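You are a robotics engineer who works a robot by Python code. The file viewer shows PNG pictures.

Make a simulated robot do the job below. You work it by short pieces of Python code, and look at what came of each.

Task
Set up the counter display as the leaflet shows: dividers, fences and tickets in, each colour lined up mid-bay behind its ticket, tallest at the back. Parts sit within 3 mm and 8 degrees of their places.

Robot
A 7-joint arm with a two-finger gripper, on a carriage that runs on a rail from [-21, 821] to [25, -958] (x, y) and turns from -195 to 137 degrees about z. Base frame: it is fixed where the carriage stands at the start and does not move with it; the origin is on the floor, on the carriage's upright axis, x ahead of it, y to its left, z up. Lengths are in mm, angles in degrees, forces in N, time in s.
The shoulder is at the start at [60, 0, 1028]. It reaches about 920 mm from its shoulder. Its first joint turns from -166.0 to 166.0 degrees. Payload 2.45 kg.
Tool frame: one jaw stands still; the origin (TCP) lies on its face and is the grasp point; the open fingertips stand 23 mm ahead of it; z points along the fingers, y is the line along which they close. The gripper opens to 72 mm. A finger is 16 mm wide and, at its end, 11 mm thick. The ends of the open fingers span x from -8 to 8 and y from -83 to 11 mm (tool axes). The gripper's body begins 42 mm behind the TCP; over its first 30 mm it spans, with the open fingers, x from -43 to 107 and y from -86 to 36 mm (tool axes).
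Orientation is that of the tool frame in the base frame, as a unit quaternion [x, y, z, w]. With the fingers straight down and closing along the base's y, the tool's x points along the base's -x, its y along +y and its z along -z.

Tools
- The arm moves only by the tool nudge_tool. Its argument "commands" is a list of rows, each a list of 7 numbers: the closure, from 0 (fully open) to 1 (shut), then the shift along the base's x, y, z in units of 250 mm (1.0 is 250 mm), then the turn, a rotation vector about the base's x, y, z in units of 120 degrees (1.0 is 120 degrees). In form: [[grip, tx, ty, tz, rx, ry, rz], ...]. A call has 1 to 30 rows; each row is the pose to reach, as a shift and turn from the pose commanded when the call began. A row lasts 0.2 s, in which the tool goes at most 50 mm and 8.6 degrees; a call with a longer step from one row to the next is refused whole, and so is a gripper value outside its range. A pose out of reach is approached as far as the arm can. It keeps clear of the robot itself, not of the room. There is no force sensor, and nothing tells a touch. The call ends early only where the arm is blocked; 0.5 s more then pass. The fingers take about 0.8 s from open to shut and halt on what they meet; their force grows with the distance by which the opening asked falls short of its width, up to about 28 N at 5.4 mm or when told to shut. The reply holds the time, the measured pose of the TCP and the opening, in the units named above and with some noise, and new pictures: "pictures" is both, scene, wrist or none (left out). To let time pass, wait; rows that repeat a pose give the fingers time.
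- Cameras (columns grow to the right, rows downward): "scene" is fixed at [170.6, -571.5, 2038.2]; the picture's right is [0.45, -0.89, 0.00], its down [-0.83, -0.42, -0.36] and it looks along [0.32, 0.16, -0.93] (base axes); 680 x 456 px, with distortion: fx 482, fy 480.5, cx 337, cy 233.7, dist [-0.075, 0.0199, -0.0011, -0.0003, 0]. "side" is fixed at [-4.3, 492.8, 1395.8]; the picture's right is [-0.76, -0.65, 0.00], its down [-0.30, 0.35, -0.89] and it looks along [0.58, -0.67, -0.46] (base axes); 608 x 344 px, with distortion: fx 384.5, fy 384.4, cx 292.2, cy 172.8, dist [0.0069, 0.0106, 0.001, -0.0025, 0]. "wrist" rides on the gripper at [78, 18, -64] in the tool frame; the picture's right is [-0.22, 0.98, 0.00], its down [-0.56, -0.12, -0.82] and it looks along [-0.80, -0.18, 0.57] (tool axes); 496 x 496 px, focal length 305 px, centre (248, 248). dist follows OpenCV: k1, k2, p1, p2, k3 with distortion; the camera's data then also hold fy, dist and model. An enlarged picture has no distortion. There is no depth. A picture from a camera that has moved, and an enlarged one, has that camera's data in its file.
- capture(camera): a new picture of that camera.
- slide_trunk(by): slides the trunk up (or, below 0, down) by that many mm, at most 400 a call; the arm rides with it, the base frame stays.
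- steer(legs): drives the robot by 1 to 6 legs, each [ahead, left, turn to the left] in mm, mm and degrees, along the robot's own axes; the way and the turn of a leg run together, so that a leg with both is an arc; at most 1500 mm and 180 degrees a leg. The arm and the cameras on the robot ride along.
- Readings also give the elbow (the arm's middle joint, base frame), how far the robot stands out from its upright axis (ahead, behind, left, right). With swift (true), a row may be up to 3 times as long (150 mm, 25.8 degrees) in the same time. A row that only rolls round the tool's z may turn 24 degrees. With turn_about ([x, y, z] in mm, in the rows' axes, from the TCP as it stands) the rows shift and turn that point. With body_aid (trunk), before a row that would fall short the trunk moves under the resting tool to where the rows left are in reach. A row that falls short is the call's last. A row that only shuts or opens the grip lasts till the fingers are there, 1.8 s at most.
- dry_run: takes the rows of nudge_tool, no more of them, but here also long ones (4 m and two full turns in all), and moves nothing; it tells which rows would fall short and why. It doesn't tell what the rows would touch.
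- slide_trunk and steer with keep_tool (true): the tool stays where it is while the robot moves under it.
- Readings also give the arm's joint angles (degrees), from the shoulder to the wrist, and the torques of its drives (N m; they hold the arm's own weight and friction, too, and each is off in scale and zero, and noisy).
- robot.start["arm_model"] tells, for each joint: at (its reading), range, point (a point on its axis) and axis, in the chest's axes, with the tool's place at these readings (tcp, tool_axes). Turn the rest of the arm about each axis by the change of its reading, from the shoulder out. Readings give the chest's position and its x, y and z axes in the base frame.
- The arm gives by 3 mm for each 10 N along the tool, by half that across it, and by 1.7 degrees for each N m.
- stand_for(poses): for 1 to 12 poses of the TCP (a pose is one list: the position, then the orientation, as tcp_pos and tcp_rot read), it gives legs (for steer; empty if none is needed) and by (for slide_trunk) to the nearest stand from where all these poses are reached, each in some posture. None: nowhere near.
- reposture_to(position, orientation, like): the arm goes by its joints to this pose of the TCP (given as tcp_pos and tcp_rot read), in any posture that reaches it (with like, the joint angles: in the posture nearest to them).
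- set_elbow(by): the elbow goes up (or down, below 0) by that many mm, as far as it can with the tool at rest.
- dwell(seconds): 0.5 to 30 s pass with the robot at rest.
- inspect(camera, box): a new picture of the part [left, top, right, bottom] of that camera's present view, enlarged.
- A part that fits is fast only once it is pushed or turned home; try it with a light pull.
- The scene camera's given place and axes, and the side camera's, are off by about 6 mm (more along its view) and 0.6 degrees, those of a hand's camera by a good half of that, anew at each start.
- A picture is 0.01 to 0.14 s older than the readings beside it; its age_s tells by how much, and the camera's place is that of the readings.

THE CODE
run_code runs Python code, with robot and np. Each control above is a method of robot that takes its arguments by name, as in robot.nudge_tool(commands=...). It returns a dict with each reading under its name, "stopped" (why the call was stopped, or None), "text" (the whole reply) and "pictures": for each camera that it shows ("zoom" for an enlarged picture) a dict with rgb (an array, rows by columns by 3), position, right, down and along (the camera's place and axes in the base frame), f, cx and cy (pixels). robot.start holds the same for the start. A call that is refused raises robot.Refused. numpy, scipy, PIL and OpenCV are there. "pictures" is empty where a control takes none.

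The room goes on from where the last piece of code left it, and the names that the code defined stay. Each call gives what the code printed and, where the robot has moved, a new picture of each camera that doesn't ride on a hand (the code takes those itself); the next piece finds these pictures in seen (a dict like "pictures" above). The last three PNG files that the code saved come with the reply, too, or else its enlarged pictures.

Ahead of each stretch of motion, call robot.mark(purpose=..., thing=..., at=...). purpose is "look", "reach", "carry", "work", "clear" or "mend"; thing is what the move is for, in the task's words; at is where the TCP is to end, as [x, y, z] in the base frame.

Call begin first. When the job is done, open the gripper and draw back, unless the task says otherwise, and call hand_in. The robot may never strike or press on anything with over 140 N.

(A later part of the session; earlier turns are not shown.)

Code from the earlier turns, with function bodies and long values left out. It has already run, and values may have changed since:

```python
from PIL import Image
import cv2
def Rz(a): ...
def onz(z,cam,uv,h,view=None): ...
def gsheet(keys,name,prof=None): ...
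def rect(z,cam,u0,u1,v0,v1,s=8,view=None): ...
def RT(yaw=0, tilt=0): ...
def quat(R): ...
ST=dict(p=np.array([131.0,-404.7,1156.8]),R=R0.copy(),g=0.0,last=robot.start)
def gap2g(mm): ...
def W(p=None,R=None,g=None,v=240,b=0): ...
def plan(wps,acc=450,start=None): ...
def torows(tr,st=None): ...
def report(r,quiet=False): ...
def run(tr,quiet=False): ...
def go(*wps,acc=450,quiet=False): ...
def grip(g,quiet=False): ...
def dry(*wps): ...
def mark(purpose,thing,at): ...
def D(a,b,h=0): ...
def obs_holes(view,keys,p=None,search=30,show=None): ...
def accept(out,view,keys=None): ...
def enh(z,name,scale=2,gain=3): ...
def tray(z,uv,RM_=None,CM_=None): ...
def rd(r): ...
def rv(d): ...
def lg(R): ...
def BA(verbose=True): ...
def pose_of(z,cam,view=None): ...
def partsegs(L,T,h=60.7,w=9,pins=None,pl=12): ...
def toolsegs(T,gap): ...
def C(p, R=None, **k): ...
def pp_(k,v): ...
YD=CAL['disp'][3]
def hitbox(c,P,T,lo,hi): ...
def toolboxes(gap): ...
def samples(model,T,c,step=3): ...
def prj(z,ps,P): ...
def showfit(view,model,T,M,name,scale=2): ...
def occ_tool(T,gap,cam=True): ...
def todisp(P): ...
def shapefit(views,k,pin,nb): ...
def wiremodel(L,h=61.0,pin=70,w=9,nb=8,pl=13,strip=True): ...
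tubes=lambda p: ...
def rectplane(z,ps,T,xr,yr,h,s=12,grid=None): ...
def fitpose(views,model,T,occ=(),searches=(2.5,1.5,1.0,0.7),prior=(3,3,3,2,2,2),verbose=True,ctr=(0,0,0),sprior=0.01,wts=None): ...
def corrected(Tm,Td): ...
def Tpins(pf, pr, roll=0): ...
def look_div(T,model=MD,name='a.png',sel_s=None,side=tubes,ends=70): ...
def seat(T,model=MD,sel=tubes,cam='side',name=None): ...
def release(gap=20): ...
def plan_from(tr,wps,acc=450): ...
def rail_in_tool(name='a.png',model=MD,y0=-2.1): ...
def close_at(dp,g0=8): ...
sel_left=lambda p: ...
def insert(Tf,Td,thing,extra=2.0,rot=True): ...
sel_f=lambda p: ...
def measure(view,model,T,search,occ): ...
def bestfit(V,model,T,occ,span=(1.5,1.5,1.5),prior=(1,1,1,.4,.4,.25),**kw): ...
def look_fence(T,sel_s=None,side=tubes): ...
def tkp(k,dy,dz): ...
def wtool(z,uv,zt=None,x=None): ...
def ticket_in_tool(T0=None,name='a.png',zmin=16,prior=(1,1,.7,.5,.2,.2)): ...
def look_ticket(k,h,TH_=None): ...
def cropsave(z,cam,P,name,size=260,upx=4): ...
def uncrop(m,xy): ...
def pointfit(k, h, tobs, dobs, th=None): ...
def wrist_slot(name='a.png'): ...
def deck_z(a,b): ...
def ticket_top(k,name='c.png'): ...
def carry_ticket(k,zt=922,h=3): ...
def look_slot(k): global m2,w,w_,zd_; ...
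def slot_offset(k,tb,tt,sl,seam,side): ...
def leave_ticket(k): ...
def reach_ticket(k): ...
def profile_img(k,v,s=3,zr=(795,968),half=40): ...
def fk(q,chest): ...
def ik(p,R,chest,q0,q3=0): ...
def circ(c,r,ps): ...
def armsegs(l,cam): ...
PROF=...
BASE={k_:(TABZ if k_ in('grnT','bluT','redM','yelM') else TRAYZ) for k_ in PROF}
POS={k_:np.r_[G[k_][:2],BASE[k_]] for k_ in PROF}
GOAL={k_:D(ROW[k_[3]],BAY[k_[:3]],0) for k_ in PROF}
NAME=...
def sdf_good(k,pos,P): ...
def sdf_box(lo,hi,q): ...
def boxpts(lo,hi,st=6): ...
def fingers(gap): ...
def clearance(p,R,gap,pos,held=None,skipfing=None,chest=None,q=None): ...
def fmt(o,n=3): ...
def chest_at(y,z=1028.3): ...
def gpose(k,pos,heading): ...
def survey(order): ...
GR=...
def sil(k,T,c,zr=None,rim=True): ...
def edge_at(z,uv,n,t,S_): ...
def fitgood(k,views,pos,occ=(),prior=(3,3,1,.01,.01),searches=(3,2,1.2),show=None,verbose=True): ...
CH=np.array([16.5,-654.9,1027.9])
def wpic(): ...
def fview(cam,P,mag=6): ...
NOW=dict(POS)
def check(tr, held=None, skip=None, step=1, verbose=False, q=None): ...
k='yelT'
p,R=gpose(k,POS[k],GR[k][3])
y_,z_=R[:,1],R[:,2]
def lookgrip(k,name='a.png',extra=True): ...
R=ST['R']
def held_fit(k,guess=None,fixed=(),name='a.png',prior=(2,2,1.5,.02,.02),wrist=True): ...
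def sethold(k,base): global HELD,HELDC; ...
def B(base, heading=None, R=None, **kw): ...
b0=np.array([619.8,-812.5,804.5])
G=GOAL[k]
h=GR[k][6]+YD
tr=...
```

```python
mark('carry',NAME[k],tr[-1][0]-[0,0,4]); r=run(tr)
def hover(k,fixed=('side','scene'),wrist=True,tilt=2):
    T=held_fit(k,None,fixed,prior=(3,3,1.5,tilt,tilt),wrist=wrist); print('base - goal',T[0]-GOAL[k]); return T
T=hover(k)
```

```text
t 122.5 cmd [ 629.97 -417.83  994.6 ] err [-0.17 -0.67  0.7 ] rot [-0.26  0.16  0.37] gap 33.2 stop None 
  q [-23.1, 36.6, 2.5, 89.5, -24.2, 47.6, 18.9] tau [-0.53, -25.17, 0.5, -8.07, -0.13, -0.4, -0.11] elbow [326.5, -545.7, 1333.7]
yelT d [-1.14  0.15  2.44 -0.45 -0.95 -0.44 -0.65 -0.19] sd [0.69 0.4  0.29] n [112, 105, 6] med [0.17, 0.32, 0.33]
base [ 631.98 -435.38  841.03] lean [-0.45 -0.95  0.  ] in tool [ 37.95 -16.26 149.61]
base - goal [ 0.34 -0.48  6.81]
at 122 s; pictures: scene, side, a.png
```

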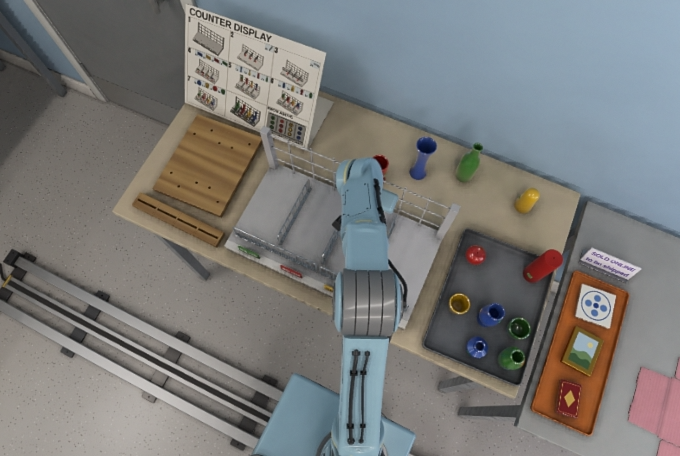

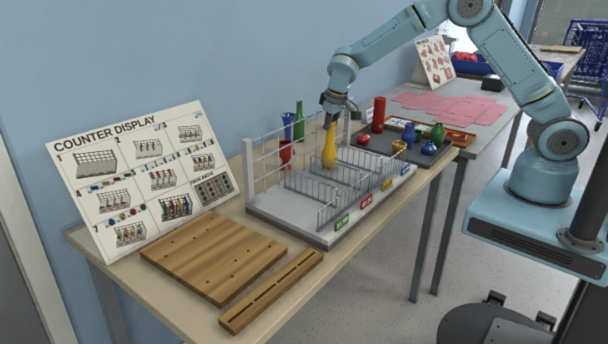

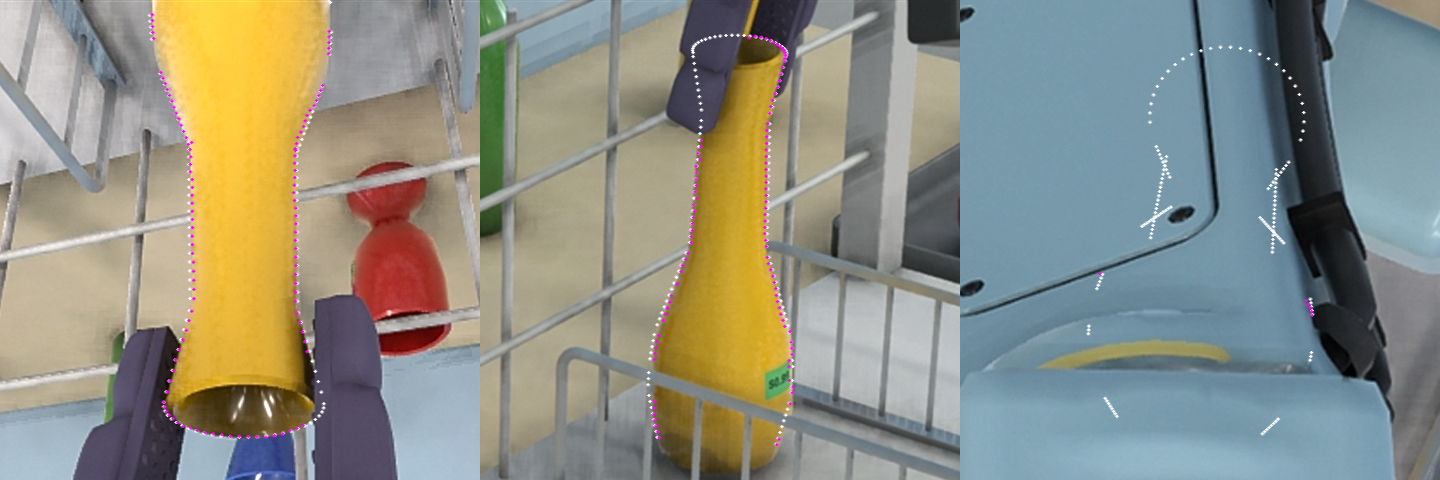

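```python
T=hover(k,('side',),tilt=0.01)
T=hover(k,('side',),tilt=0.01,wrist=False)
T=hover(k,('side',),tilt=2,wrist=False)
print('kin',rd(ST['last'])[0]+rd(ST['last'])[1]@HELD[1]-G)
```

```text
yelT d [-2.64  0.86  2.23 -0.   -0.   -0.39 -0.52] sd [0.28 0.21 0.25] n [113, 100] med [0.26, 0.31]
base [ 630.48 -434.67  840.83] lean [-0. -0.  0.] in tool [ 39.42 -15.5  149.43]
base - goal [-1.15  0.23  6.6 ]
yelT d [-8.89  9.87  6.19  0.   -0.   -0.67] sd [5.54 8.02 3.68] n [101] med [0.31]
base [ 624.23 -425.66  844.79] lean [ 0. -0.  0.] in tool [ 44.14  -6.31 144.04]
base - goal [-7.4   9.24 10.56]
yelT d [-1.62 -0.57 -0.14 -1.45 -0.97 -0.42] sd [1.73 2.51 1.35] n [94] med [0.23]
base [ 631.5  -436.1   838.46] lean [-1.45 -0.97  0.  ] in tool [ 39.09 -16.96 151.97]
base - goal [-0.14 -1.21  4.23]
kin [ 1.48 -0.64  4.37]
at 122 s; pictures: a.png
```

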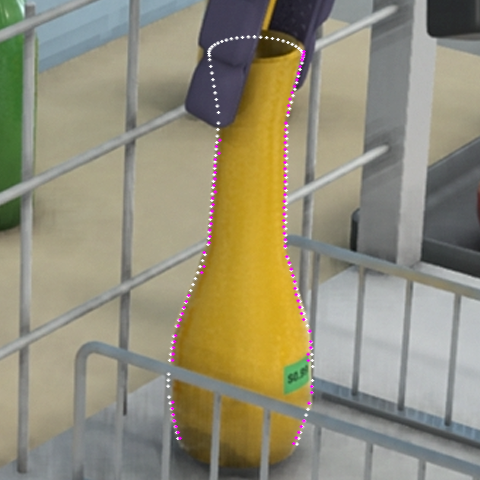

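```python
def setdown(dp):
    tr=plan([W(ST['p']+np.array(dp,float),v=40)]); return run(tr)
def release(k,gap):
    mark('clear',NAME[k],ST['p']-ST['R'][:,2]*45); NOW[k]=GOAL[k].copy(); return grip(gap2g(gap),quiet=True)
def away(up=45,side=3.5,back=None):
    p,R=ST['p'],ST['R']; return [W(p+side*R[:,1]-2*R[:,2],v=50,b=2),W(p+(side+1)*R[:,1]-up*R[:,2],v=160,b=22)]
def toward(k,back=55,gap=None,side=5,end=3,b=28,heading=None):
    p,R=gpose(k,POS[k],GR[k][3] if heading is None else heading); y_,z_=R[:,1],R[:,2]; gap=gap or min(2*GR[k][4]+15,72)
    return [W(p-back*z_+side*y_,R,gap2g(gap),b=b),W(p+end*y_,R,v=100)]
r=setdown([0,0.5,-5.6])
r=release(k,48)
k='redT'
tr=plan(away()+[W([615,-560,1060],b=60),W([640,-760,1060],RT(-20,15),gap2g(62),b=50)]+toward(k,back=75))
check(tr)
```

```text
t 123.0 cmd [ 629.97 -417.33  989.  ] err [-1.27 -0.57  2.3 ] rot [-0.26  0.05  0.37] gap 33.2 stop None 
  q [-23.2, 36.9, 2.4, 89.8, -24.1, 46.7, 19.4] tau [-0.1, -22.55, 0.27, -6.65, 0.01, -0.2, -0.11] elbow [326.6, -545.1, 1330.0]
rows 18 ikerr 0.0 q4 min 73 q6 range 48..55 max dq [5. 5. 0. 6. 2. 3. 5.] end q [ 18.  51.   2.  73. -21.  49.   6.]
    fix-redT 3@17, fix-yelT 5@0, mov-yelT 10@0, mov-redT 11@15, body-redT 20@17, fix-grid 38@0, mov-grid 38@0
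at 124 s; pictures: scene, side
```

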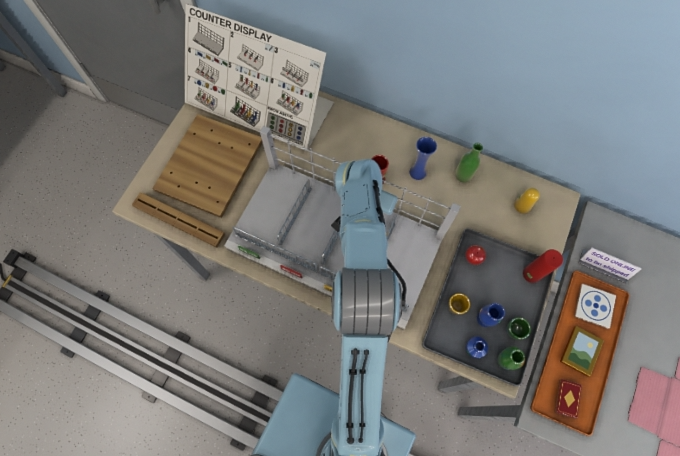

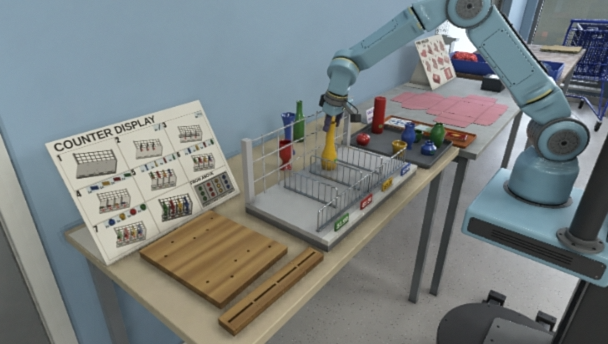

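```python
r=run(tr[:3],quiet=True) if False else None
mark('reach',NAME[k],tr[-1][0]); r=run(tr)
def placed(k,cams=('side','scene'),name='b.png',show=True):
    hh=PROF[k][-1][0]-BASE[k]; g=GOAL[k]
    T,im=fitgood(k,[fview(c,g+[0,0,hh/2],6) for c in cams],g,show=True,prior=(4,4,.3,.01,.01))
    if name: Image.fromarray(im).save(name)
    print('placed',k,'off (a,b,h)',todisp(T[0])-todisp(g)); NOW[k]=T[0].copy(); return T,im
placed('yelT')
dp,T=lookgrip(k)
```

```text
t 127.8 cmd [ 718.85 -863.42  933.86] err [-1.55 -1.58  1.04] rot [-0.08 -0.11  0.24] gap 63.1 stop None 
  q [14.6, 50.4, -5.4, 73.4, -11.8, 48.5, 0.4] tau [0.33, -29.41, -0.56, -8.06, -0.03, -0.29, -0.04] elbow [404.6, -738.5, 1254.5]
yelT d [-0.95  0.19  1.35 -0.    0.   -0.45  0.14] sd [0.15 0.12 0.42] n [117, 123] med [0.26, 0.26]
placed yelT off (a,b,h) [-0.94  0.21  1.35]
redT d [ 0.44 -3.42  0.1   0.    0.    0.35] sd [1.32 1.88 0.54] n [131] med [0.21]
wanted - now (tool axes) [-2.31 -3.57  1.59]  base [ 0.44 -4.42 -0.93] from prior [-0.22 -0.85  1.13]
at 128 s; pictures: scene, side, b.png, a.png
```

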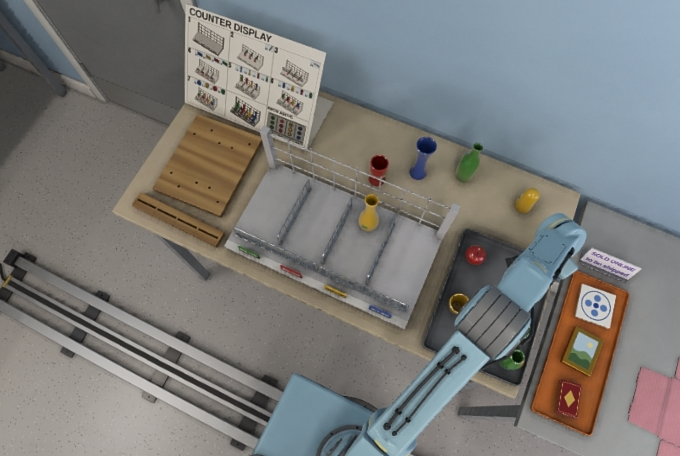

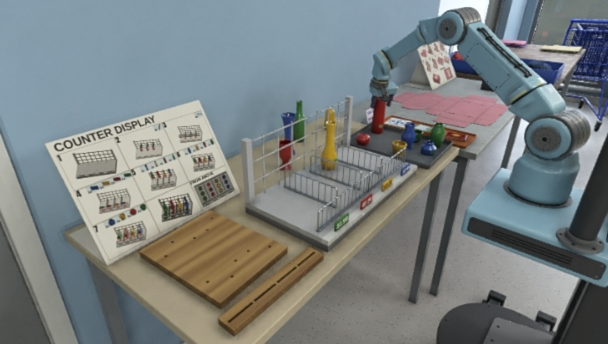

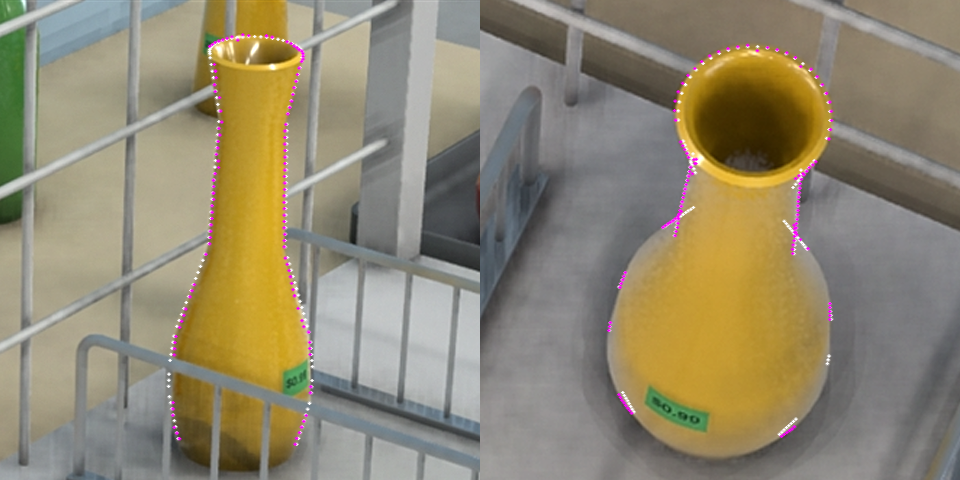

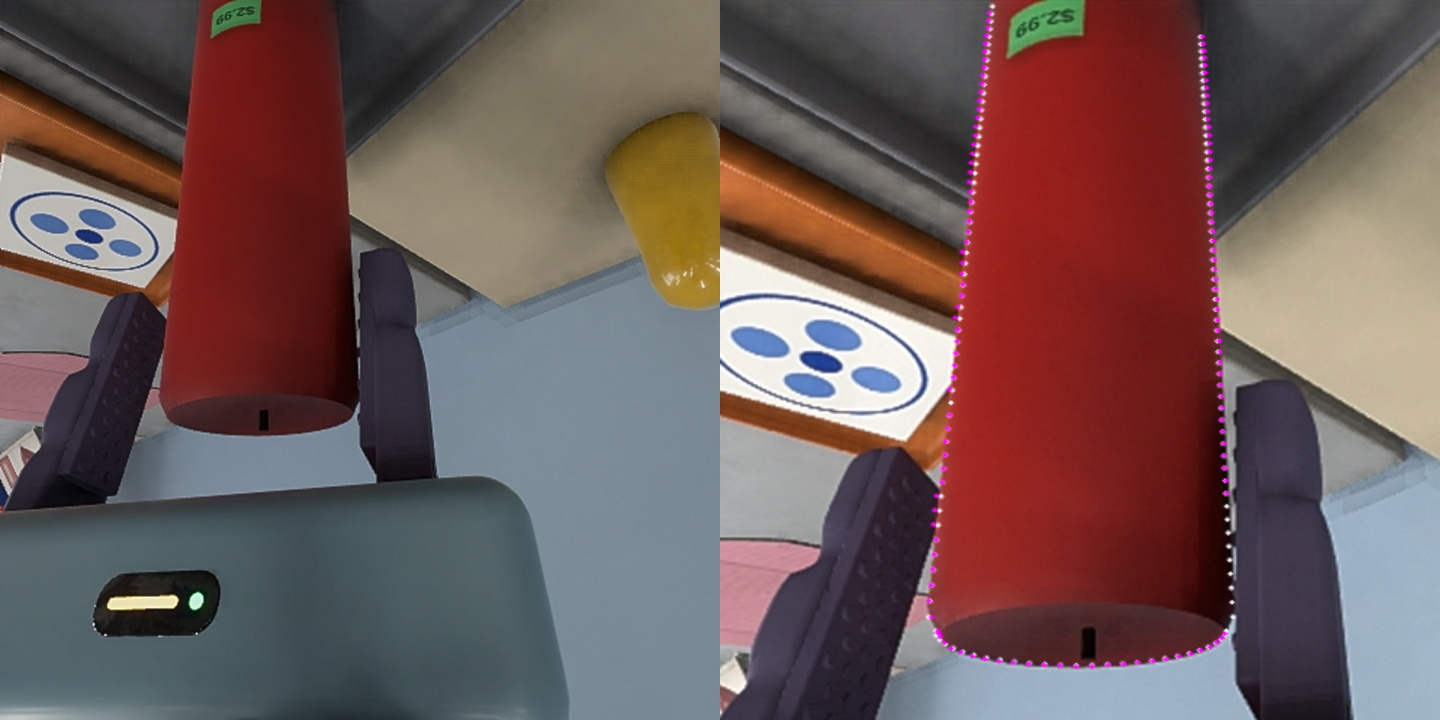

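```python
def lookgrip(k,name='a.png',fixed=('side',),prior=(2,2,.3,.003,.003)):
    w=wpic(); T_=rd(ST['last']); gap=ST['last']['finger_gap']; mid=NOW[k]+[0,0,(PROF[k][-1][0]-BASE[k])/2]
    T,im=fitgood(k,[w]+[fview(c,mid) for c in fixed],NOW[k],occ=occ_tool(T_,gap,cam=False),show=True,prior=prior)
    p,R=gpose(k,T[0],GR[k][3]); print('wanted - now (tool axes)',(p-T_[0])@T_[1],' base',p-T_[0], 'from prior',(gpose(k,NOW[k],GR[k][3])[0]-T_[0])@T_[1])
    Image.fromarray(np.hstack([cv2.resize(np.asarray(w[0]['rgb']).astype('uint8'),(600,600),interpolation=cv2.INTER_CUBIC),cv2.resize(im,None,fx=1.25,fy=1.25)])).save(name)
    return p-T_[0],T
dp,T=lookgrip(k)
```

```text
redT d [  6.05 -11.43  -2.16   0.     0.     2.47  -0.55] sd [0.62 1.05 0.36] n [132, 84] med [0.24, 0.13]
wanted - now (tool axes) [-10.32  -7.58   6.1 ]  base [  6.05 -12.42  -3.2 ] from prior [-0.22 -0.85  1.13]
at 128 s; pictures: a.png
```

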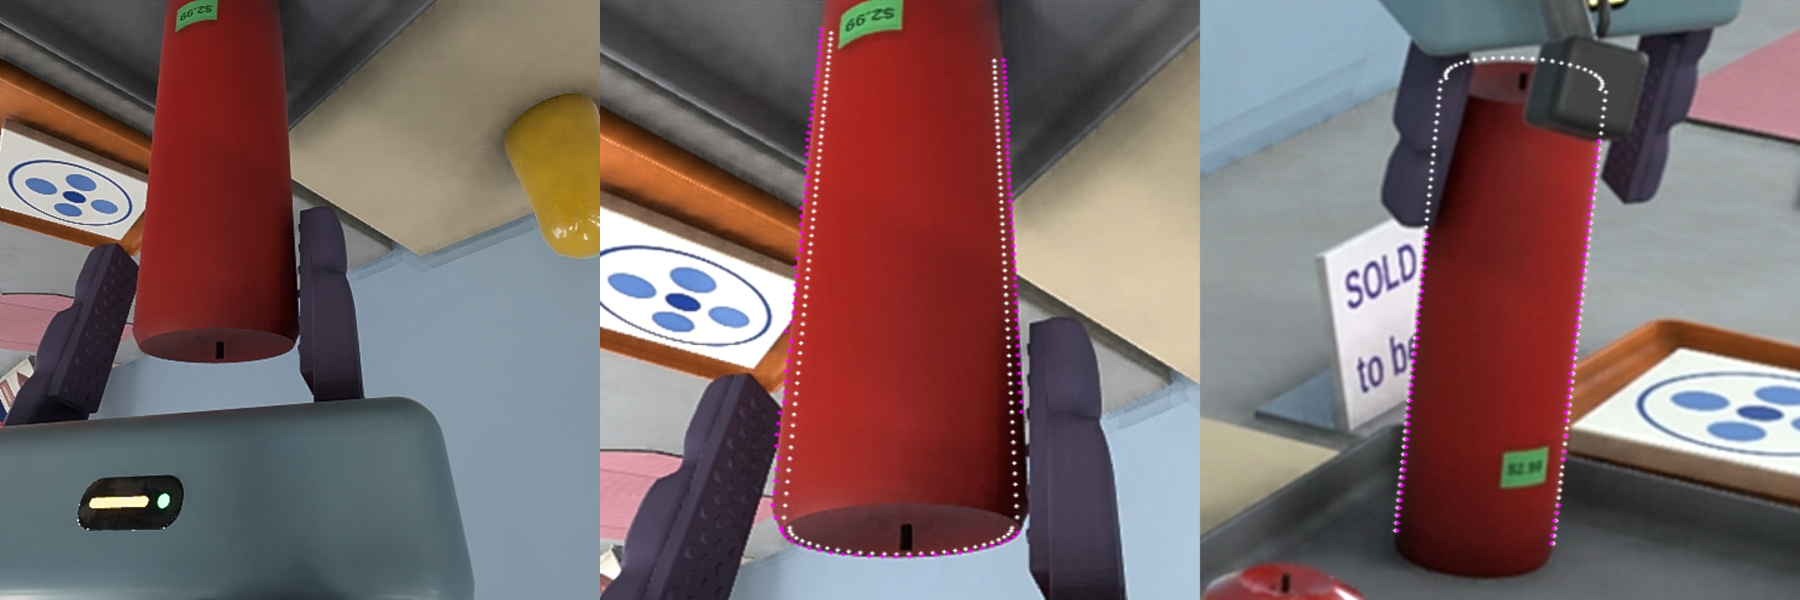

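```python
R=ST['R']; r=close_at(R@np.array([-0.8,-3.1,0]),g0=54)
T=held_fit(k,NOW[k],(),prior=(1,1,.3,.01,.01))
b0=NOW[k]+[0,-1,0]; sethold(k,b0); print(HELD,HELDC)
```

```text
t 128.8 cmd [ 717.91 -866.48  934.07] err [-1.81  0.38  0.53] rot [-0.19 -0.08  0.22] gap 47.2 stop None 
  q [14.7, 50.4, -5.5, 73.5, -11.8, 48.4, 0.3] tau [0.85, -28.65, -0.24, -7.78, -0.01, -0.22, -0.21] elbow [401.4, -741.1, 1255.9]
redT d [-0.88 -0.22  0.02  0.   -0.    0.07] sd [0.63 0.85 0.25] n [117] med [0.21]
base [ 704.95 -887.32  804.52] lean [ 0. -0.  0.] in tool [ 32.81 -23.67 125.93]
('redT', array([ 31.7 , -23.89, 126.25])) ('redT', array([ 32.78, -24.76, 125.36]))
at 129 s; pictures: scene, side, a.png
```

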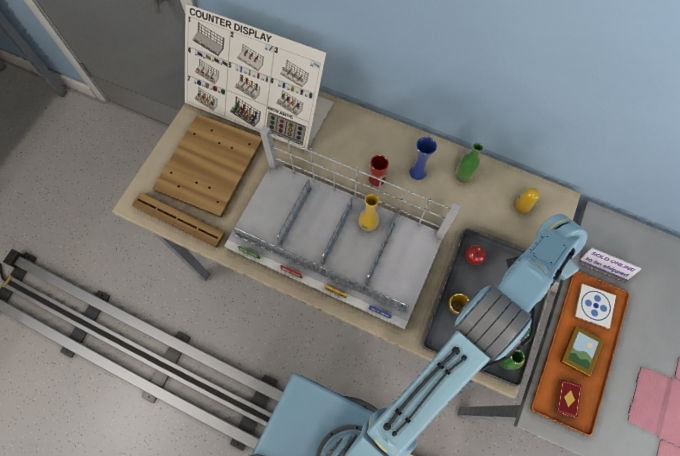

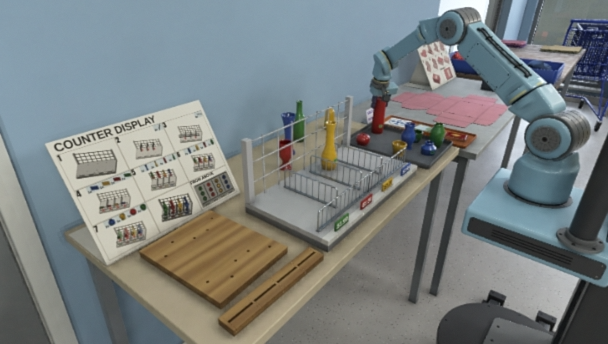

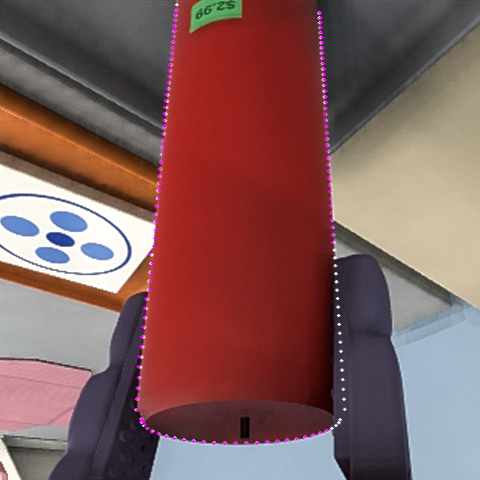

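```python
G=GOAL[k]; h=GR[k][6]+YD
tr=plan([B(b0+[0,0,60],v=150,b=35),B([610,-720,925],-15,b=60),B([555,-470,925],h,b=60),B([570,-345,925],h,b=30),B([G[0]-4,G[1],915],h,b=30),B(G+[0,0,40],h,b=15,v=150),B(G+[0,0,4],h,v=80)])
qs=check(tr,HELDC)
```

```text
rows 22 ikerr 0.0 q4 min 69 q6 range 46..65 max dq [5. 5. 0. 8. 2. 4. 3.] end q [-39.  48.  -6.  73. -21.  55.  23.]
    box-grid 22@21, held-grid 24@20, held-div0 27@15, held-div-125 28@11, held-yelT 32@13, fix-grid 35@20, mov-grid 35@20
at 129 s; pictures: none, as the robot has not moved
```

```python
mark('carry',NAME[k],tr[-1][0]-[0,0,4]); r=run(tr)
def hover(k,fixed=('side',),wrist=True,tilt=1.0,prior=(2,2,1)):
    T_=rd(ST['last']); print('kin',T_[0]+T_[1]@HELD[1]-GOAL[k])
    T=held_fit(k,None,fixed,prior=prior+(tilt,tilt),wrist=wrist); print('base - goal',T[0]-GOAL[k]); return T
T=hover(k,tilt=.01);T=hover(k)
```

```text
t 133.6 cmd [ 626.79 -285.21  967.79] err [-1.19  0.81 -0.99] rot [-0.1   0.18  0.05] gap 47.2 stop None 
  q [-34.7, 47.5, 2.5, 72.8, -28.9, 56.4, 28.1] tau [0.28, -29.48, -0.11, -9.03, -0.22, -0.14, -0.2] elbow [342.8, -465.9, 1275.2]
kin [-0.32  1.49  2.45]
redT d [-0.32 -0.   -0.06 -0.    0.   -0.05 -0.51] sd [0.22 0.17 0.2 ] n [116, 90] med [0.08, 0.12]
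base [ 627.6  -308.45  836.61] lean [-0.  0.  0.] in tool [ 32.02 -23.89 126.23]
base - goal [-0.64  1.49  2.39]
kin [-0.32  1.49  2.45]
redT d [-0.58  0.12 -0.07  0.12  0.25 -0.04 -0.49] sd [0.4  0.31 0.2 ] n [116, 90] med [0.08, 0.07]
base [ 627.34 -308.33  836.61] lean [0.12 0.25 0.  ] in tool [ 32.27 -23.75 126.17]
base - goal [-0.9   1.61  2.39]
at 134 s; pictures: scene, side, a.png
```

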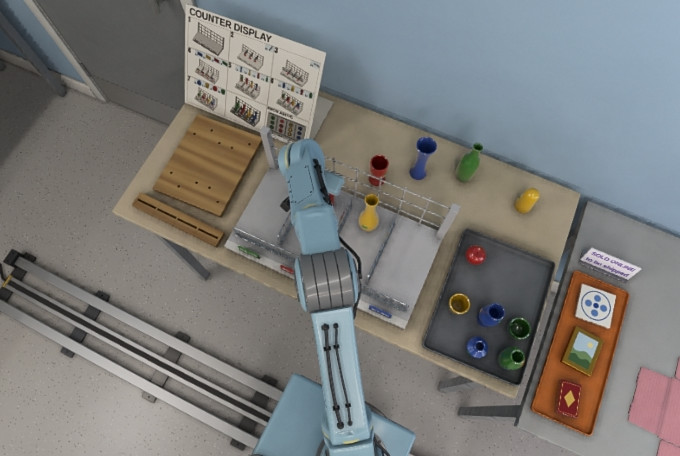

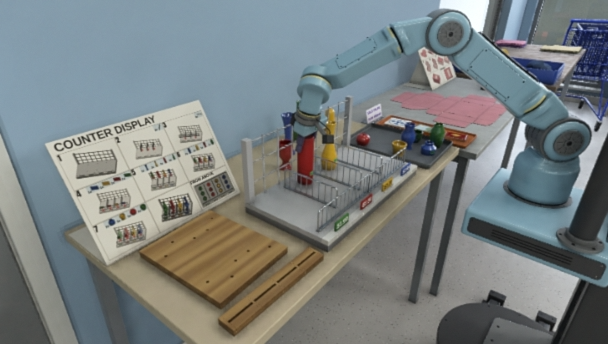

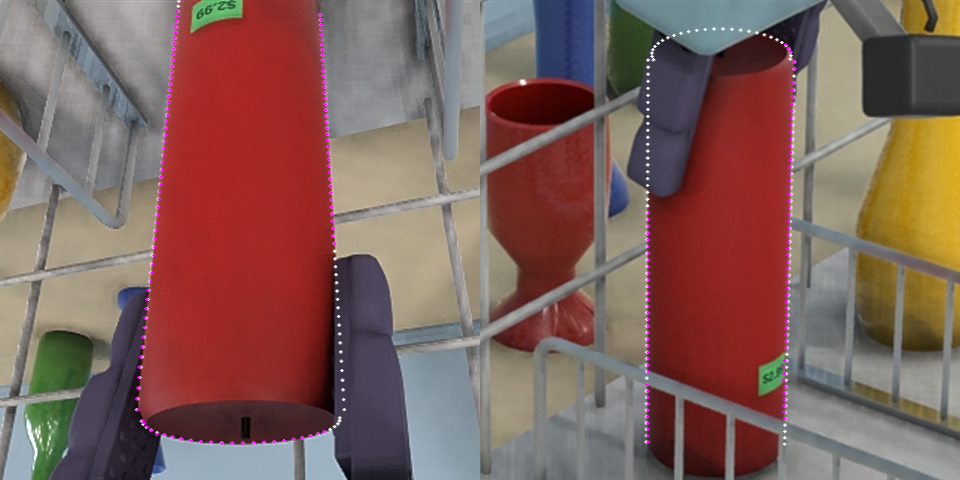

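```python
r=setdown([0.7,-1.6,-4.0])
T=hover(k,tilt=.01)
ST2=dict(ST); ST2['g']=gap2g(60)
NOW[k]=GOAL[k].copy()
def way_grnT(): return away(60)+[W([650,-360,1095],RT(1,22),b=50),W([780,-530,1105],RT(1,36),gap2g(44),b=50),W([848,-592,1050],RT(1,41),b=30)]+toward('grnT',back=45,gap=44,side=6)
tr=plan(way_grnT(),start=ST2); qs=check(tr,verbose=True)
```

```text
t 134.1 cmd [ 627.49 -286.81  963.79] err [-2.19  1.31  1.41] rot [0.02 0.05 0.06] gap 47.2 stop None 
  q [-34.5, 47.5, 2.5, 73.4, -28.7, 55.6, 28.3] tau [0.99, -29.38, 0.39, -7.87, -0.22, -0.23, -0.06] elbow [343.2, -465.6, 1274.9]
kin [-0.33  0.65  0.81]
redT d [-0.37 -0.14 -0.05  0.   -0.   -0.01 -0.48] sd [0.22 0.17 0.19] n [116, 89] med [0.08, 0.09]
base [ 627.54 -309.43  834.98] lean [ 0. -0.  0.] in tool [ 32.07 -24.02 126.21]
base - goal [-0.69  0.51  0.76]
0 [ 625. -283.  971.] [-35.  47.   2.  73. -29.  57.  28.] e0 fix-redT 3, mov-redT 9, box-grid 25
1 [ 620. -283.  992.] [-35.  45.   2.  73. -29.  59.  27.] e0 fix-redT 3, mov-redT 9, mov-grid 42
2 [ 615. -286. 1020.] [-35.  43.   2.  73. -30.  62.  26.] e0 fix-redT 15, mov-redT 21, fix-grid 47
3 [ 622. -303. 1041.] [-34.  41.   2.  73. -31.  62.  25.] e0 fix-redT 36, fix-grid 40, mov-grid 40
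4 [ 635. -330. 1067.] [-32.  38.   2.  74. -31.  61.  23.] e0 fix-grid 37, mov-grid 37, mov-yelT 55
5 [ 656. -365. 1089.] [-28.  36.   2.  75. -32.  59.  21.] e0 fix-grid 48, mov-grid 48, mov-yelT 75
6 [ 682. -401. 1097.] [-24.  35.   2.  74. -31.  56.  18.] e0 fix-grid 52, mov-grid 52, mov-yelT 93
7 [ 710. -438. 1100.] [-20.  36.   2.  74. -30.  52.  16.] e0 mov-grid 60, fix-grid 60, body-grid 105
8 [ 738. -475. 1102.] [-16.  37.   2.  72. -28.  48.  13.] e0 mov-grid 78, fix-grid 78, cam-grid 90
9 [ 766. -511. 1102.] [-12.  39.   2.  70. -26.  45.  10.] e0 cam-grid 75, brk-grid 94, mov-grid 100
10 [ 796. -544. 1090.] [ -9.  42.   2.  67. -23.  41.   7.] e0 cam-grid 56, brk-grid 76, cam-postR 90
11 [ 824. -571. 1069.] [ -6.  46.   2.  63. -20.  37.   4.] e0 cam-grid 29, cam-postR 56, brk-grid 59
12 [ 846. -588. 1046.] [ -5.  50.   2.  60. -19.  35.   2.] e0 cam-grid 24, cam-postR 36, brk-grid 55
13 [ 858. -594. 1013.] [ -4.  54.   2.  58. -18.  32.   3.] e0 cam-grid 33, cam-postR 35, fix-grnT 42
14 [ 869. -596.  983.] [ -4.  58.   2.  56. -18.  30.   3.] e0 fix-grnT 14, mov-grnT 20, cam-postR 43
15 [ 879. -597.  966.] [ -4.  61.   2.  52. -17.  31.   2.] e0 fix-grnT 5, mov-grnT 16, wrist-postR 42
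16 [ 891. -598.  951.] [ -4.  64.   2.  47. -17.  32.   1.] e0 fix-grnT 4, mov-grnT 17, body-grnT 35
17 [ 898. -599.  943.] [ -4.  66.   2.  44. -17.  34.  -0.] e0 fix-grnT 3, mov-grnT 17, body-grnT 24
rows 18 ikerr 0.0 q4 min 44 q6 range 30..62 max dq [4. 4. 0. 5. 3. 4. 3.] end q [ -4.  66.   2.  44. -17.  34.  -0.]
    fix-redT 3@0, fix-grnT 3@17, mov-redT 9@1, mov-grnT 16@15, cam-grid 24@12, body-grnT 24@17, box-grid 25@0
at 134 s; pictures: scene, side, a.png
```

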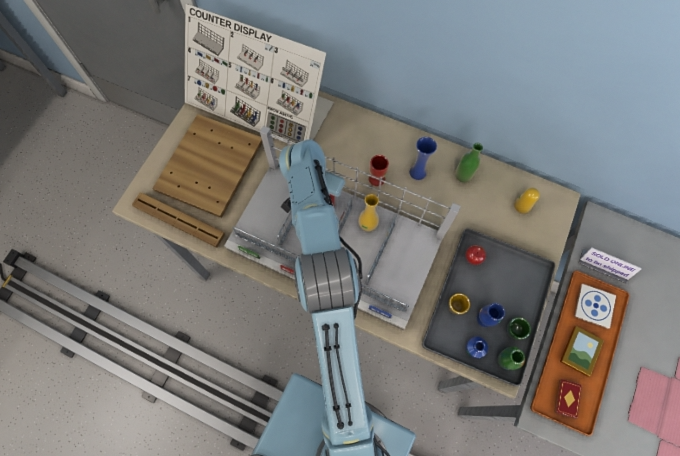

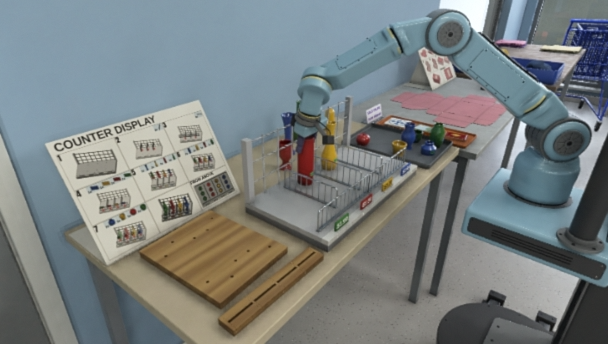

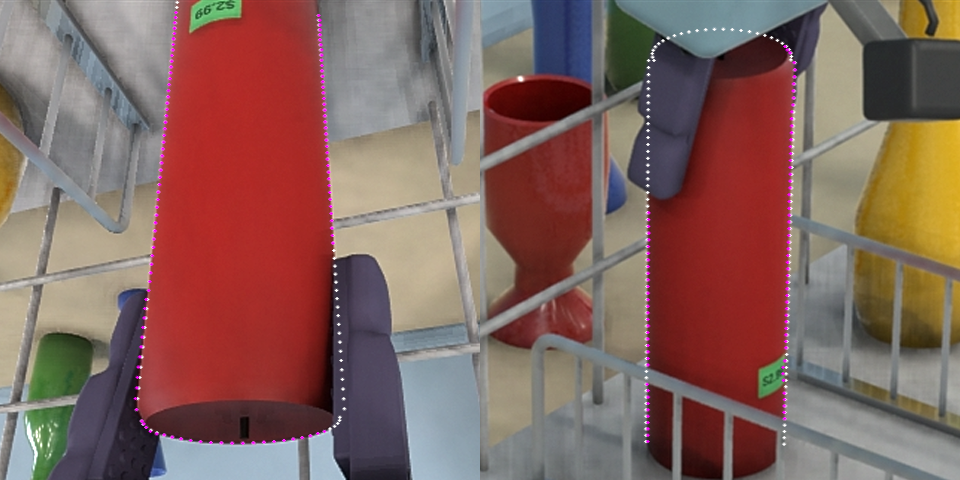

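```python
r=release('redT',60)
k='grnT'; tr=plan(way_grnT()); mark('reach',NAME[k],tr[-1][0]); r=run(tr)
placed('redT')
dp,T=lookgrip(k)
```

```text
t 139.0 cmd [ 898.28 -598.62  943.04] err [-1.68 -0.98  0.56] rot [-0.04  0.14  0.09] gap 44.3 stop None 
  q [-2.3, 66.1, 5.5, 44.4, -21.8, 33.7, 2.4] tau [0.44, -33.9, 0.61, -8.73, -0.09, -0.82, -0.14] elbow [462.6, -634.0, 1156.4]
redT d [-1.11  0.66  0.3  -0.   -0.   -0.45 -0.29] sd [0.09 0.08 0.28] n [137, 141] med [0.09, 0.06]
placed redT off (a,b,h) [-1.09  0.69  0.3 ]
grnT d [ 2.26 -1.59  0.06  0.   -0.   -0.39 -0.12] sd [0.27 0.21 0.25] n [64, 73] med [0.21, 0.14]
wanted - now (tool axes) [-2.64 -3.69  2.94]  base [ 3.99 -3.61 -0.5 ] from prior [-0.91 -2.05  1.53]
at 139 s; pictures: scene, side, b.png, a.png
```

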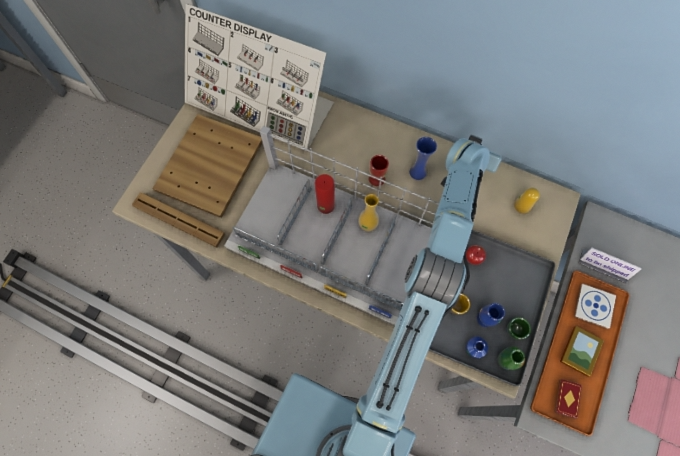

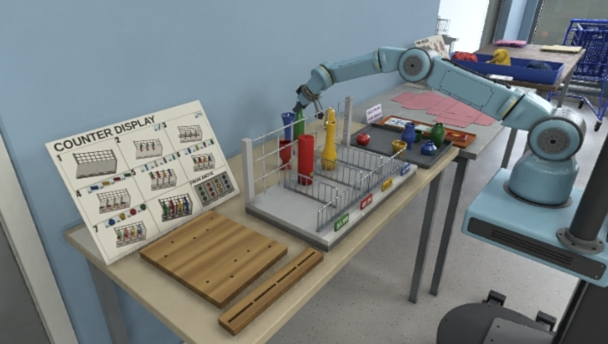

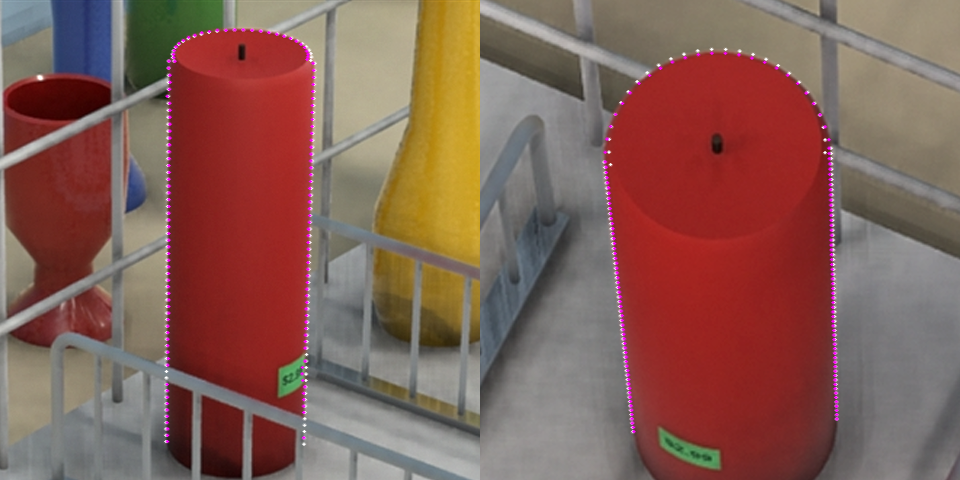

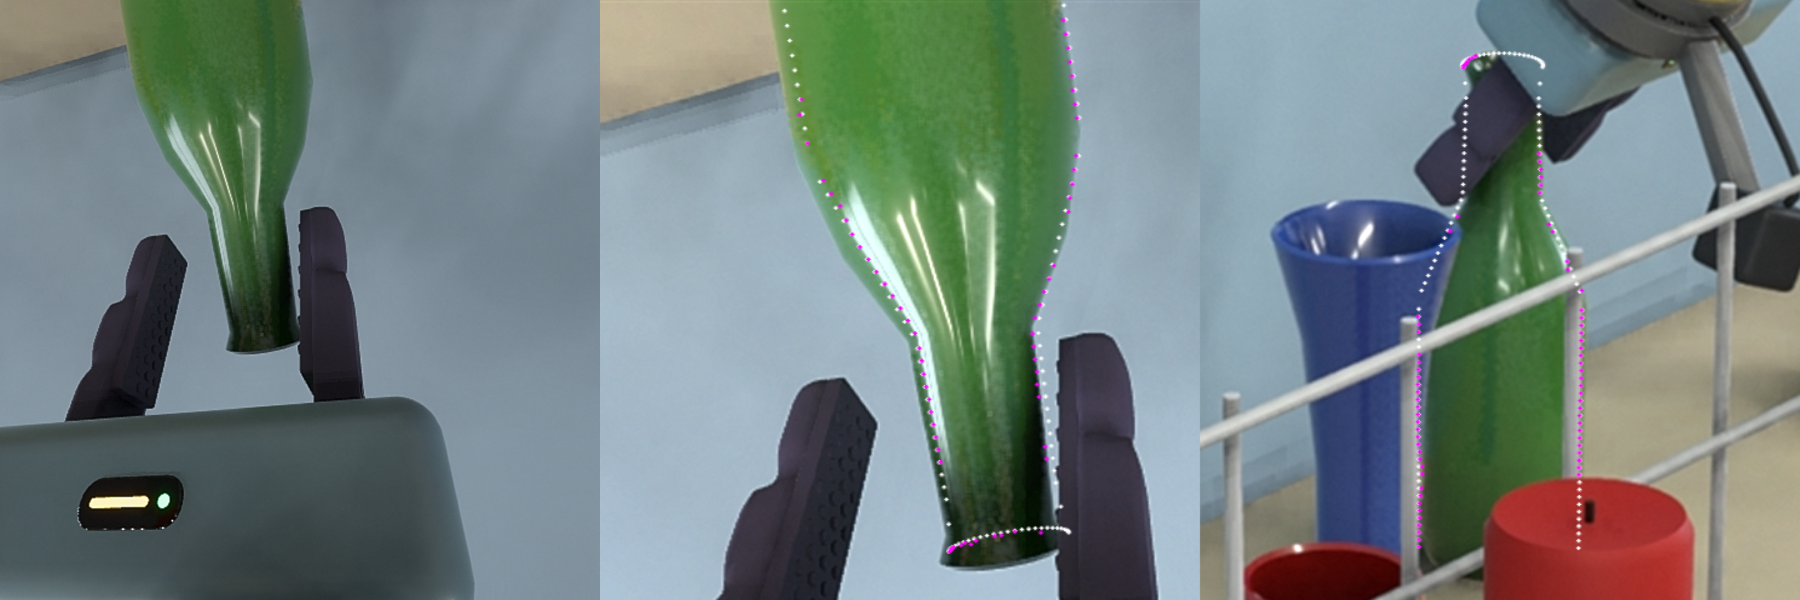

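```python
w=wpic(); T_=rd(ST['last']); mid=NOW[k]+[0,0,80]; sv=fview('side',mid)
T,im=fitgood(k,[w+((0,150),),sv],NOW[k]+[2,-3.5,0],occ=occ_tool(T_,44,cam=False),show=True,prior=(4,4,.3,.003,.003),searches=(1.5,1,0.8))
p,R=gpose(k,T[0],GR[k][3]); print(T[0],'wanted - now (tool axes)',(p-T_[0])@T_[1],' base',p-T_[0])
Image.fromarray(cv2.resize(im,None,fx=1.6,fy=1.6)).save('a.png')
```

```text
grnT d [ 0.07  0.11  0.01 -0.   -0.    0.41  0.05] sd [0.45 0.35 0.27] n [35, 27] med [0.28, 0.16]
[ 905.85 -616.52  800.21] wanted - now (tool axes) [-2.43 -5.48  2.84]  base [ 3.8  -5.41 -0.56]
at 139 s; pictures: a.png
```

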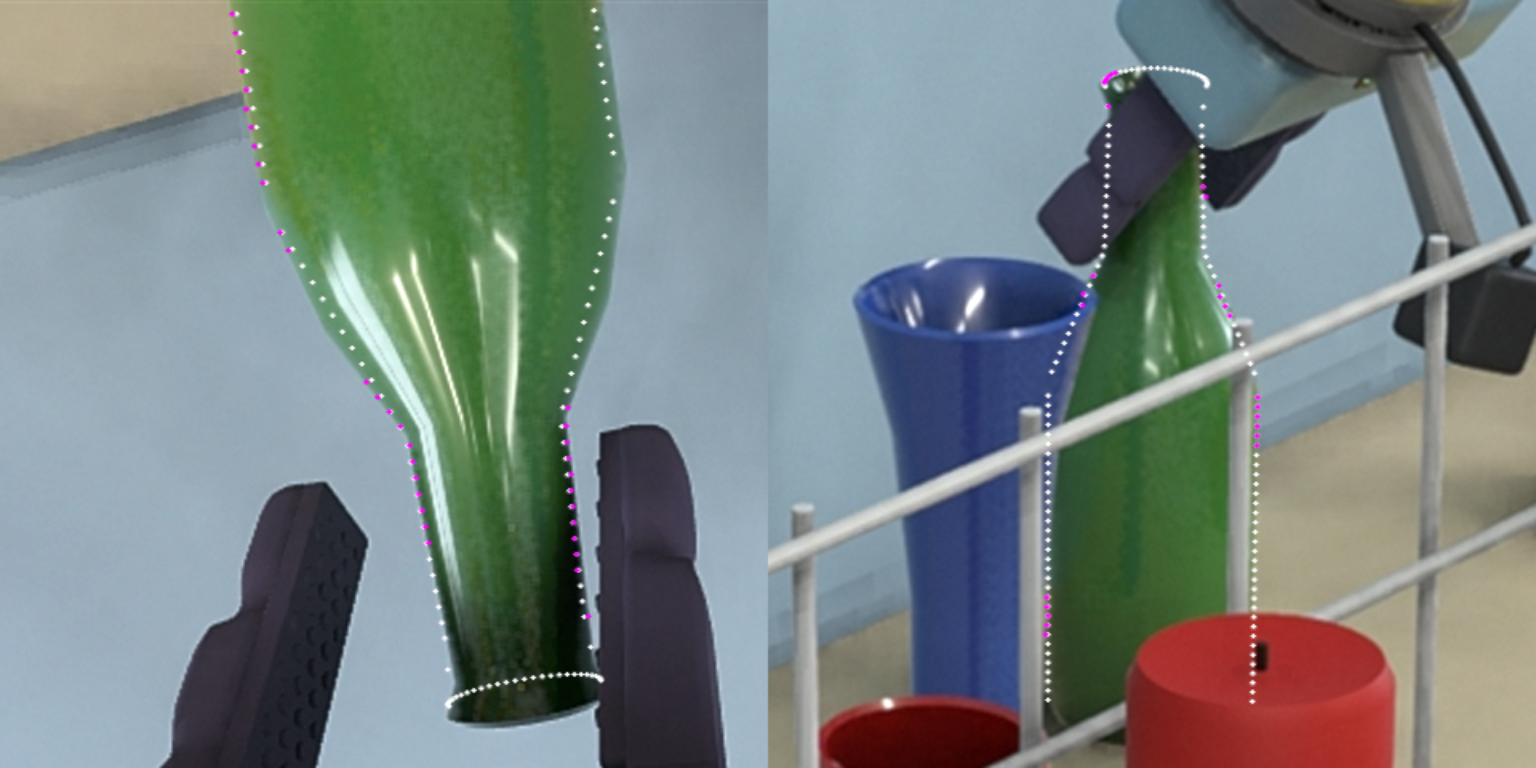

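```python
r=close_at(np.array([3.3,-5.0,-0.3]),g0=30)
w=wpic(); T_=rd(ST['last']); sv=fview('side',mid)
T,im=fitgood(k,[w+((0,150),),sv],np.array([905.8,-616.3,800.2]),occ=occ_tool(T_,23,cam=False),show=True,prior=(3,3,.3,.003,.003),searches=(1.5,1,0.8))
Image.fromarray(cv2.resize(im,None,fx=1.4,fy=1.4)).save('a.png'); b0=T[0].copy(); b0[2]=800.2; print(b0); sethold(k,b0); print(HELD,HELDC)
G=GOAL[k]
for h in (YD,-15,-25):
  tr=plan([B(b0+[-3,0,30],v=120,b=20),B([872,-610,930],b=40),B([840,-590,1045],b=50),B([700,-440,1050],h*.6,b=60),B([615,-260,1035],h,b=50),B([G[0]-6,G[1],985],h,b=40),B(G+[0,0,40],h,b=15,v=150),B(G+[0.5,0,4],h,v=80)])
  qs=check(tr,HELDC,verbose=h==-15)
```

```text
t 139.7 cmd [ 901.58 -603.62  942.74] err [-1.78  0.22  0.46] rot [0.03 0.14 0.23] gap 23.6 stop None 
  q [-1.7, 66.7, 6.0, 43.2, -21.7, 34.5, 1.3] tau [0.93, -33.82, 0.6, -8.7, -0.12, -0.87, -0.2] elbow [465.4, -634.7, 1153.3]
grnT d [-0.29  0.53  1.14 -0.    0.    0.54 -1.16] sd [0.3  0.25 0.46] n [38, 65] med [0.23, 0.1]
[ 905.51 -615.77  800.2 ]
('grnT', array([ 89.43, -12.56, 111.71])) ('grnT', array([ 90.71, -12.21, 110.02]))
rows 24 ikerr 0.0 q4 min 42 q6 range 36..63 max dq [5. 5. 0. 8. 4. 5. 8.] end q [-45.  52.   6.  69. -67.  49.  70.]
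    held-grid 20@13, fix-grid 30@23, mov-grid 30@23, held-div125 34@23, fix-postL 36@23, held-postL 41@23, held-redT 45@15
0 [ 900. -604.  959.] [ -2.  66.   6.  42. -22.  36.   0.] e0 fore-postR 47, fore-grid 49, wrist-postR 51
1 [ 895. -603.  984.] [ -2.  63.   6.  43. -22.  38.  -0.] e0 wrist-postR 65, cam-postR 66, wrist-grid 68
2 [ 884. -601. 1021.] [ -2.  59.   6.  46. -22.  40.  -1.] e0 cam-postR 56, cam-grid 59, brk-postR 70
3 [ 870. -597. 1066.] [ -2.  54.   6.  48. -23.  43.  -2.] e0 cam-grid 53, cam-postR 54, held-bluT 68
4 [ 857. -591. 1111.] [ -3.  51.   6.  47. -24.  48.  -3.] e0 held-bluT 63, cam-grid 76, cam-postR 79
5 [ 846. -584. 1151.] [ -4.  48.   6.  45. -25.  54.  -4.] e0 held-bluT 78, cam-grid 110, cam-postR 115
6 [ 827. -567. 1180.] [ -6.  45.   6.  48. -28.  56.  -2.] e0 held-bluT 95, held-postR 114, held-grid 115
7 [ 802. -540. 1189.] [ -8.  40.   6.  54. -31.  54.   6.] e0 held-grid 92, held-bluT 99, held-postR 101
8 [ 771. -507. 1190.] [-12.  36.   6.  62. -37.  52.  17.] e0 held-grid 64, held-postR 98, held-bluT 102
9 [ 739. -472. 1191.] [-16.  33.   6.  67. -43.  53.  27.] e0 held-grid 38, held-yelT 99, held-postR 112
10 [ 710. -436. 1191.] [-21.  31.   6.  71. -49.  55.  35.] e0 held-grid 28, held-yelT 71, held-redT 132
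11 [ 685. -396. 1190.] [-26.  31.   6.  71. -54.  59.  42.] e0 held-grid 26, held-yelT 60, held-redT 94
12 [ 664. -354. 1186.] [-31.  32.   6.  70. -58.  64.  47.] e0 held-grid 23, held-yelT 64, held-redT 66
13 [ 644. -311. 1183.] [-36.  34.   6.  67. -61.  69.  50.] e0 held-grid 20, held-redT 59, held-yelT 86
14 [ 626. -268. 1178.] [-41.  37.   6.  62. -64.  75.  52.] e0 held-grid 28, held-redT 54, held-yelT 120
15 [ 617. -225. 1162.] [-45.  42.   6.  56. -67.  80.  52.] e0 held-grid 32, held-redT 45, held-postL 91
16 [ 618. -192. 1139.] [-47.  48.   6.  49. -68.  83.  52.] e0 held-grid 30, held-redT 58, held-postL 61
17 [ 619. -176. 1111.] [-48.  51.   6.  47. -69.  82.  54.] e0 held-grid 28, held-postL 47, held-redT 72
18 [ 621. -172. 1082.] [-48.  52.   6.  49. -68.  79.  58.] e0 held-grid 26, held-postL 43, held-div125 55
19 [ 622. -172. 1053.] [-48.  53.   6.  52. -69.  75.  62.] e0 held-grid 24, fix-grid 33, held-div125 37
20 [ 624. -172. 1025.] [-47.  55.   6.  55. -69.  72.  66.] e0 held-grid 23, fix-grid 25, held-div125 34
21 [ 625. -172. 1007.] [-47.  55.   6.  56. -69.  70.  69.] e0 held-grid 22, fix-grid 24, held-div125 34
22 [ 625. -172.  992.] [-47.  56.   6.  57. -70.  69.  71.] e0 held-grid 22, fix-grid 24, held-div125 34
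23 [ 625. -172.  981.] [-47.  57.   6.  58. -70.  68.  72.] e0 held-grid 22, fix-grid 24, mov-grid 34
rows 24 ikerr 0.0 q4 min 42 q6 range 36..83 max dq [ 5.  6.  0.  7.  6.  6. 10.] end q [-47.  57.   6.  58. -70.  68.  72.]
    held-grid 20@13, fix-grid 24@23, mov-grid 34@23, held-div125 34@23, fix-postL 37@23, body-postL 40@23, held-postL 41@22
rows 24 ikerr 0.0 q4 min 34 q6 range 36..97 max dq [ 5.  7.  0. 10.  7.  8. 12.] end q [-48.  61.   6.  48. -72.  80.  71.]
    held-grid 20@13, fix-grid 21@23, body-postL 32@23, held-div125 34@23, mov-grid 37@23, fix-postL 37@23, held-postL 41@21
at 140 s; pictures: scene, side, a.png
```

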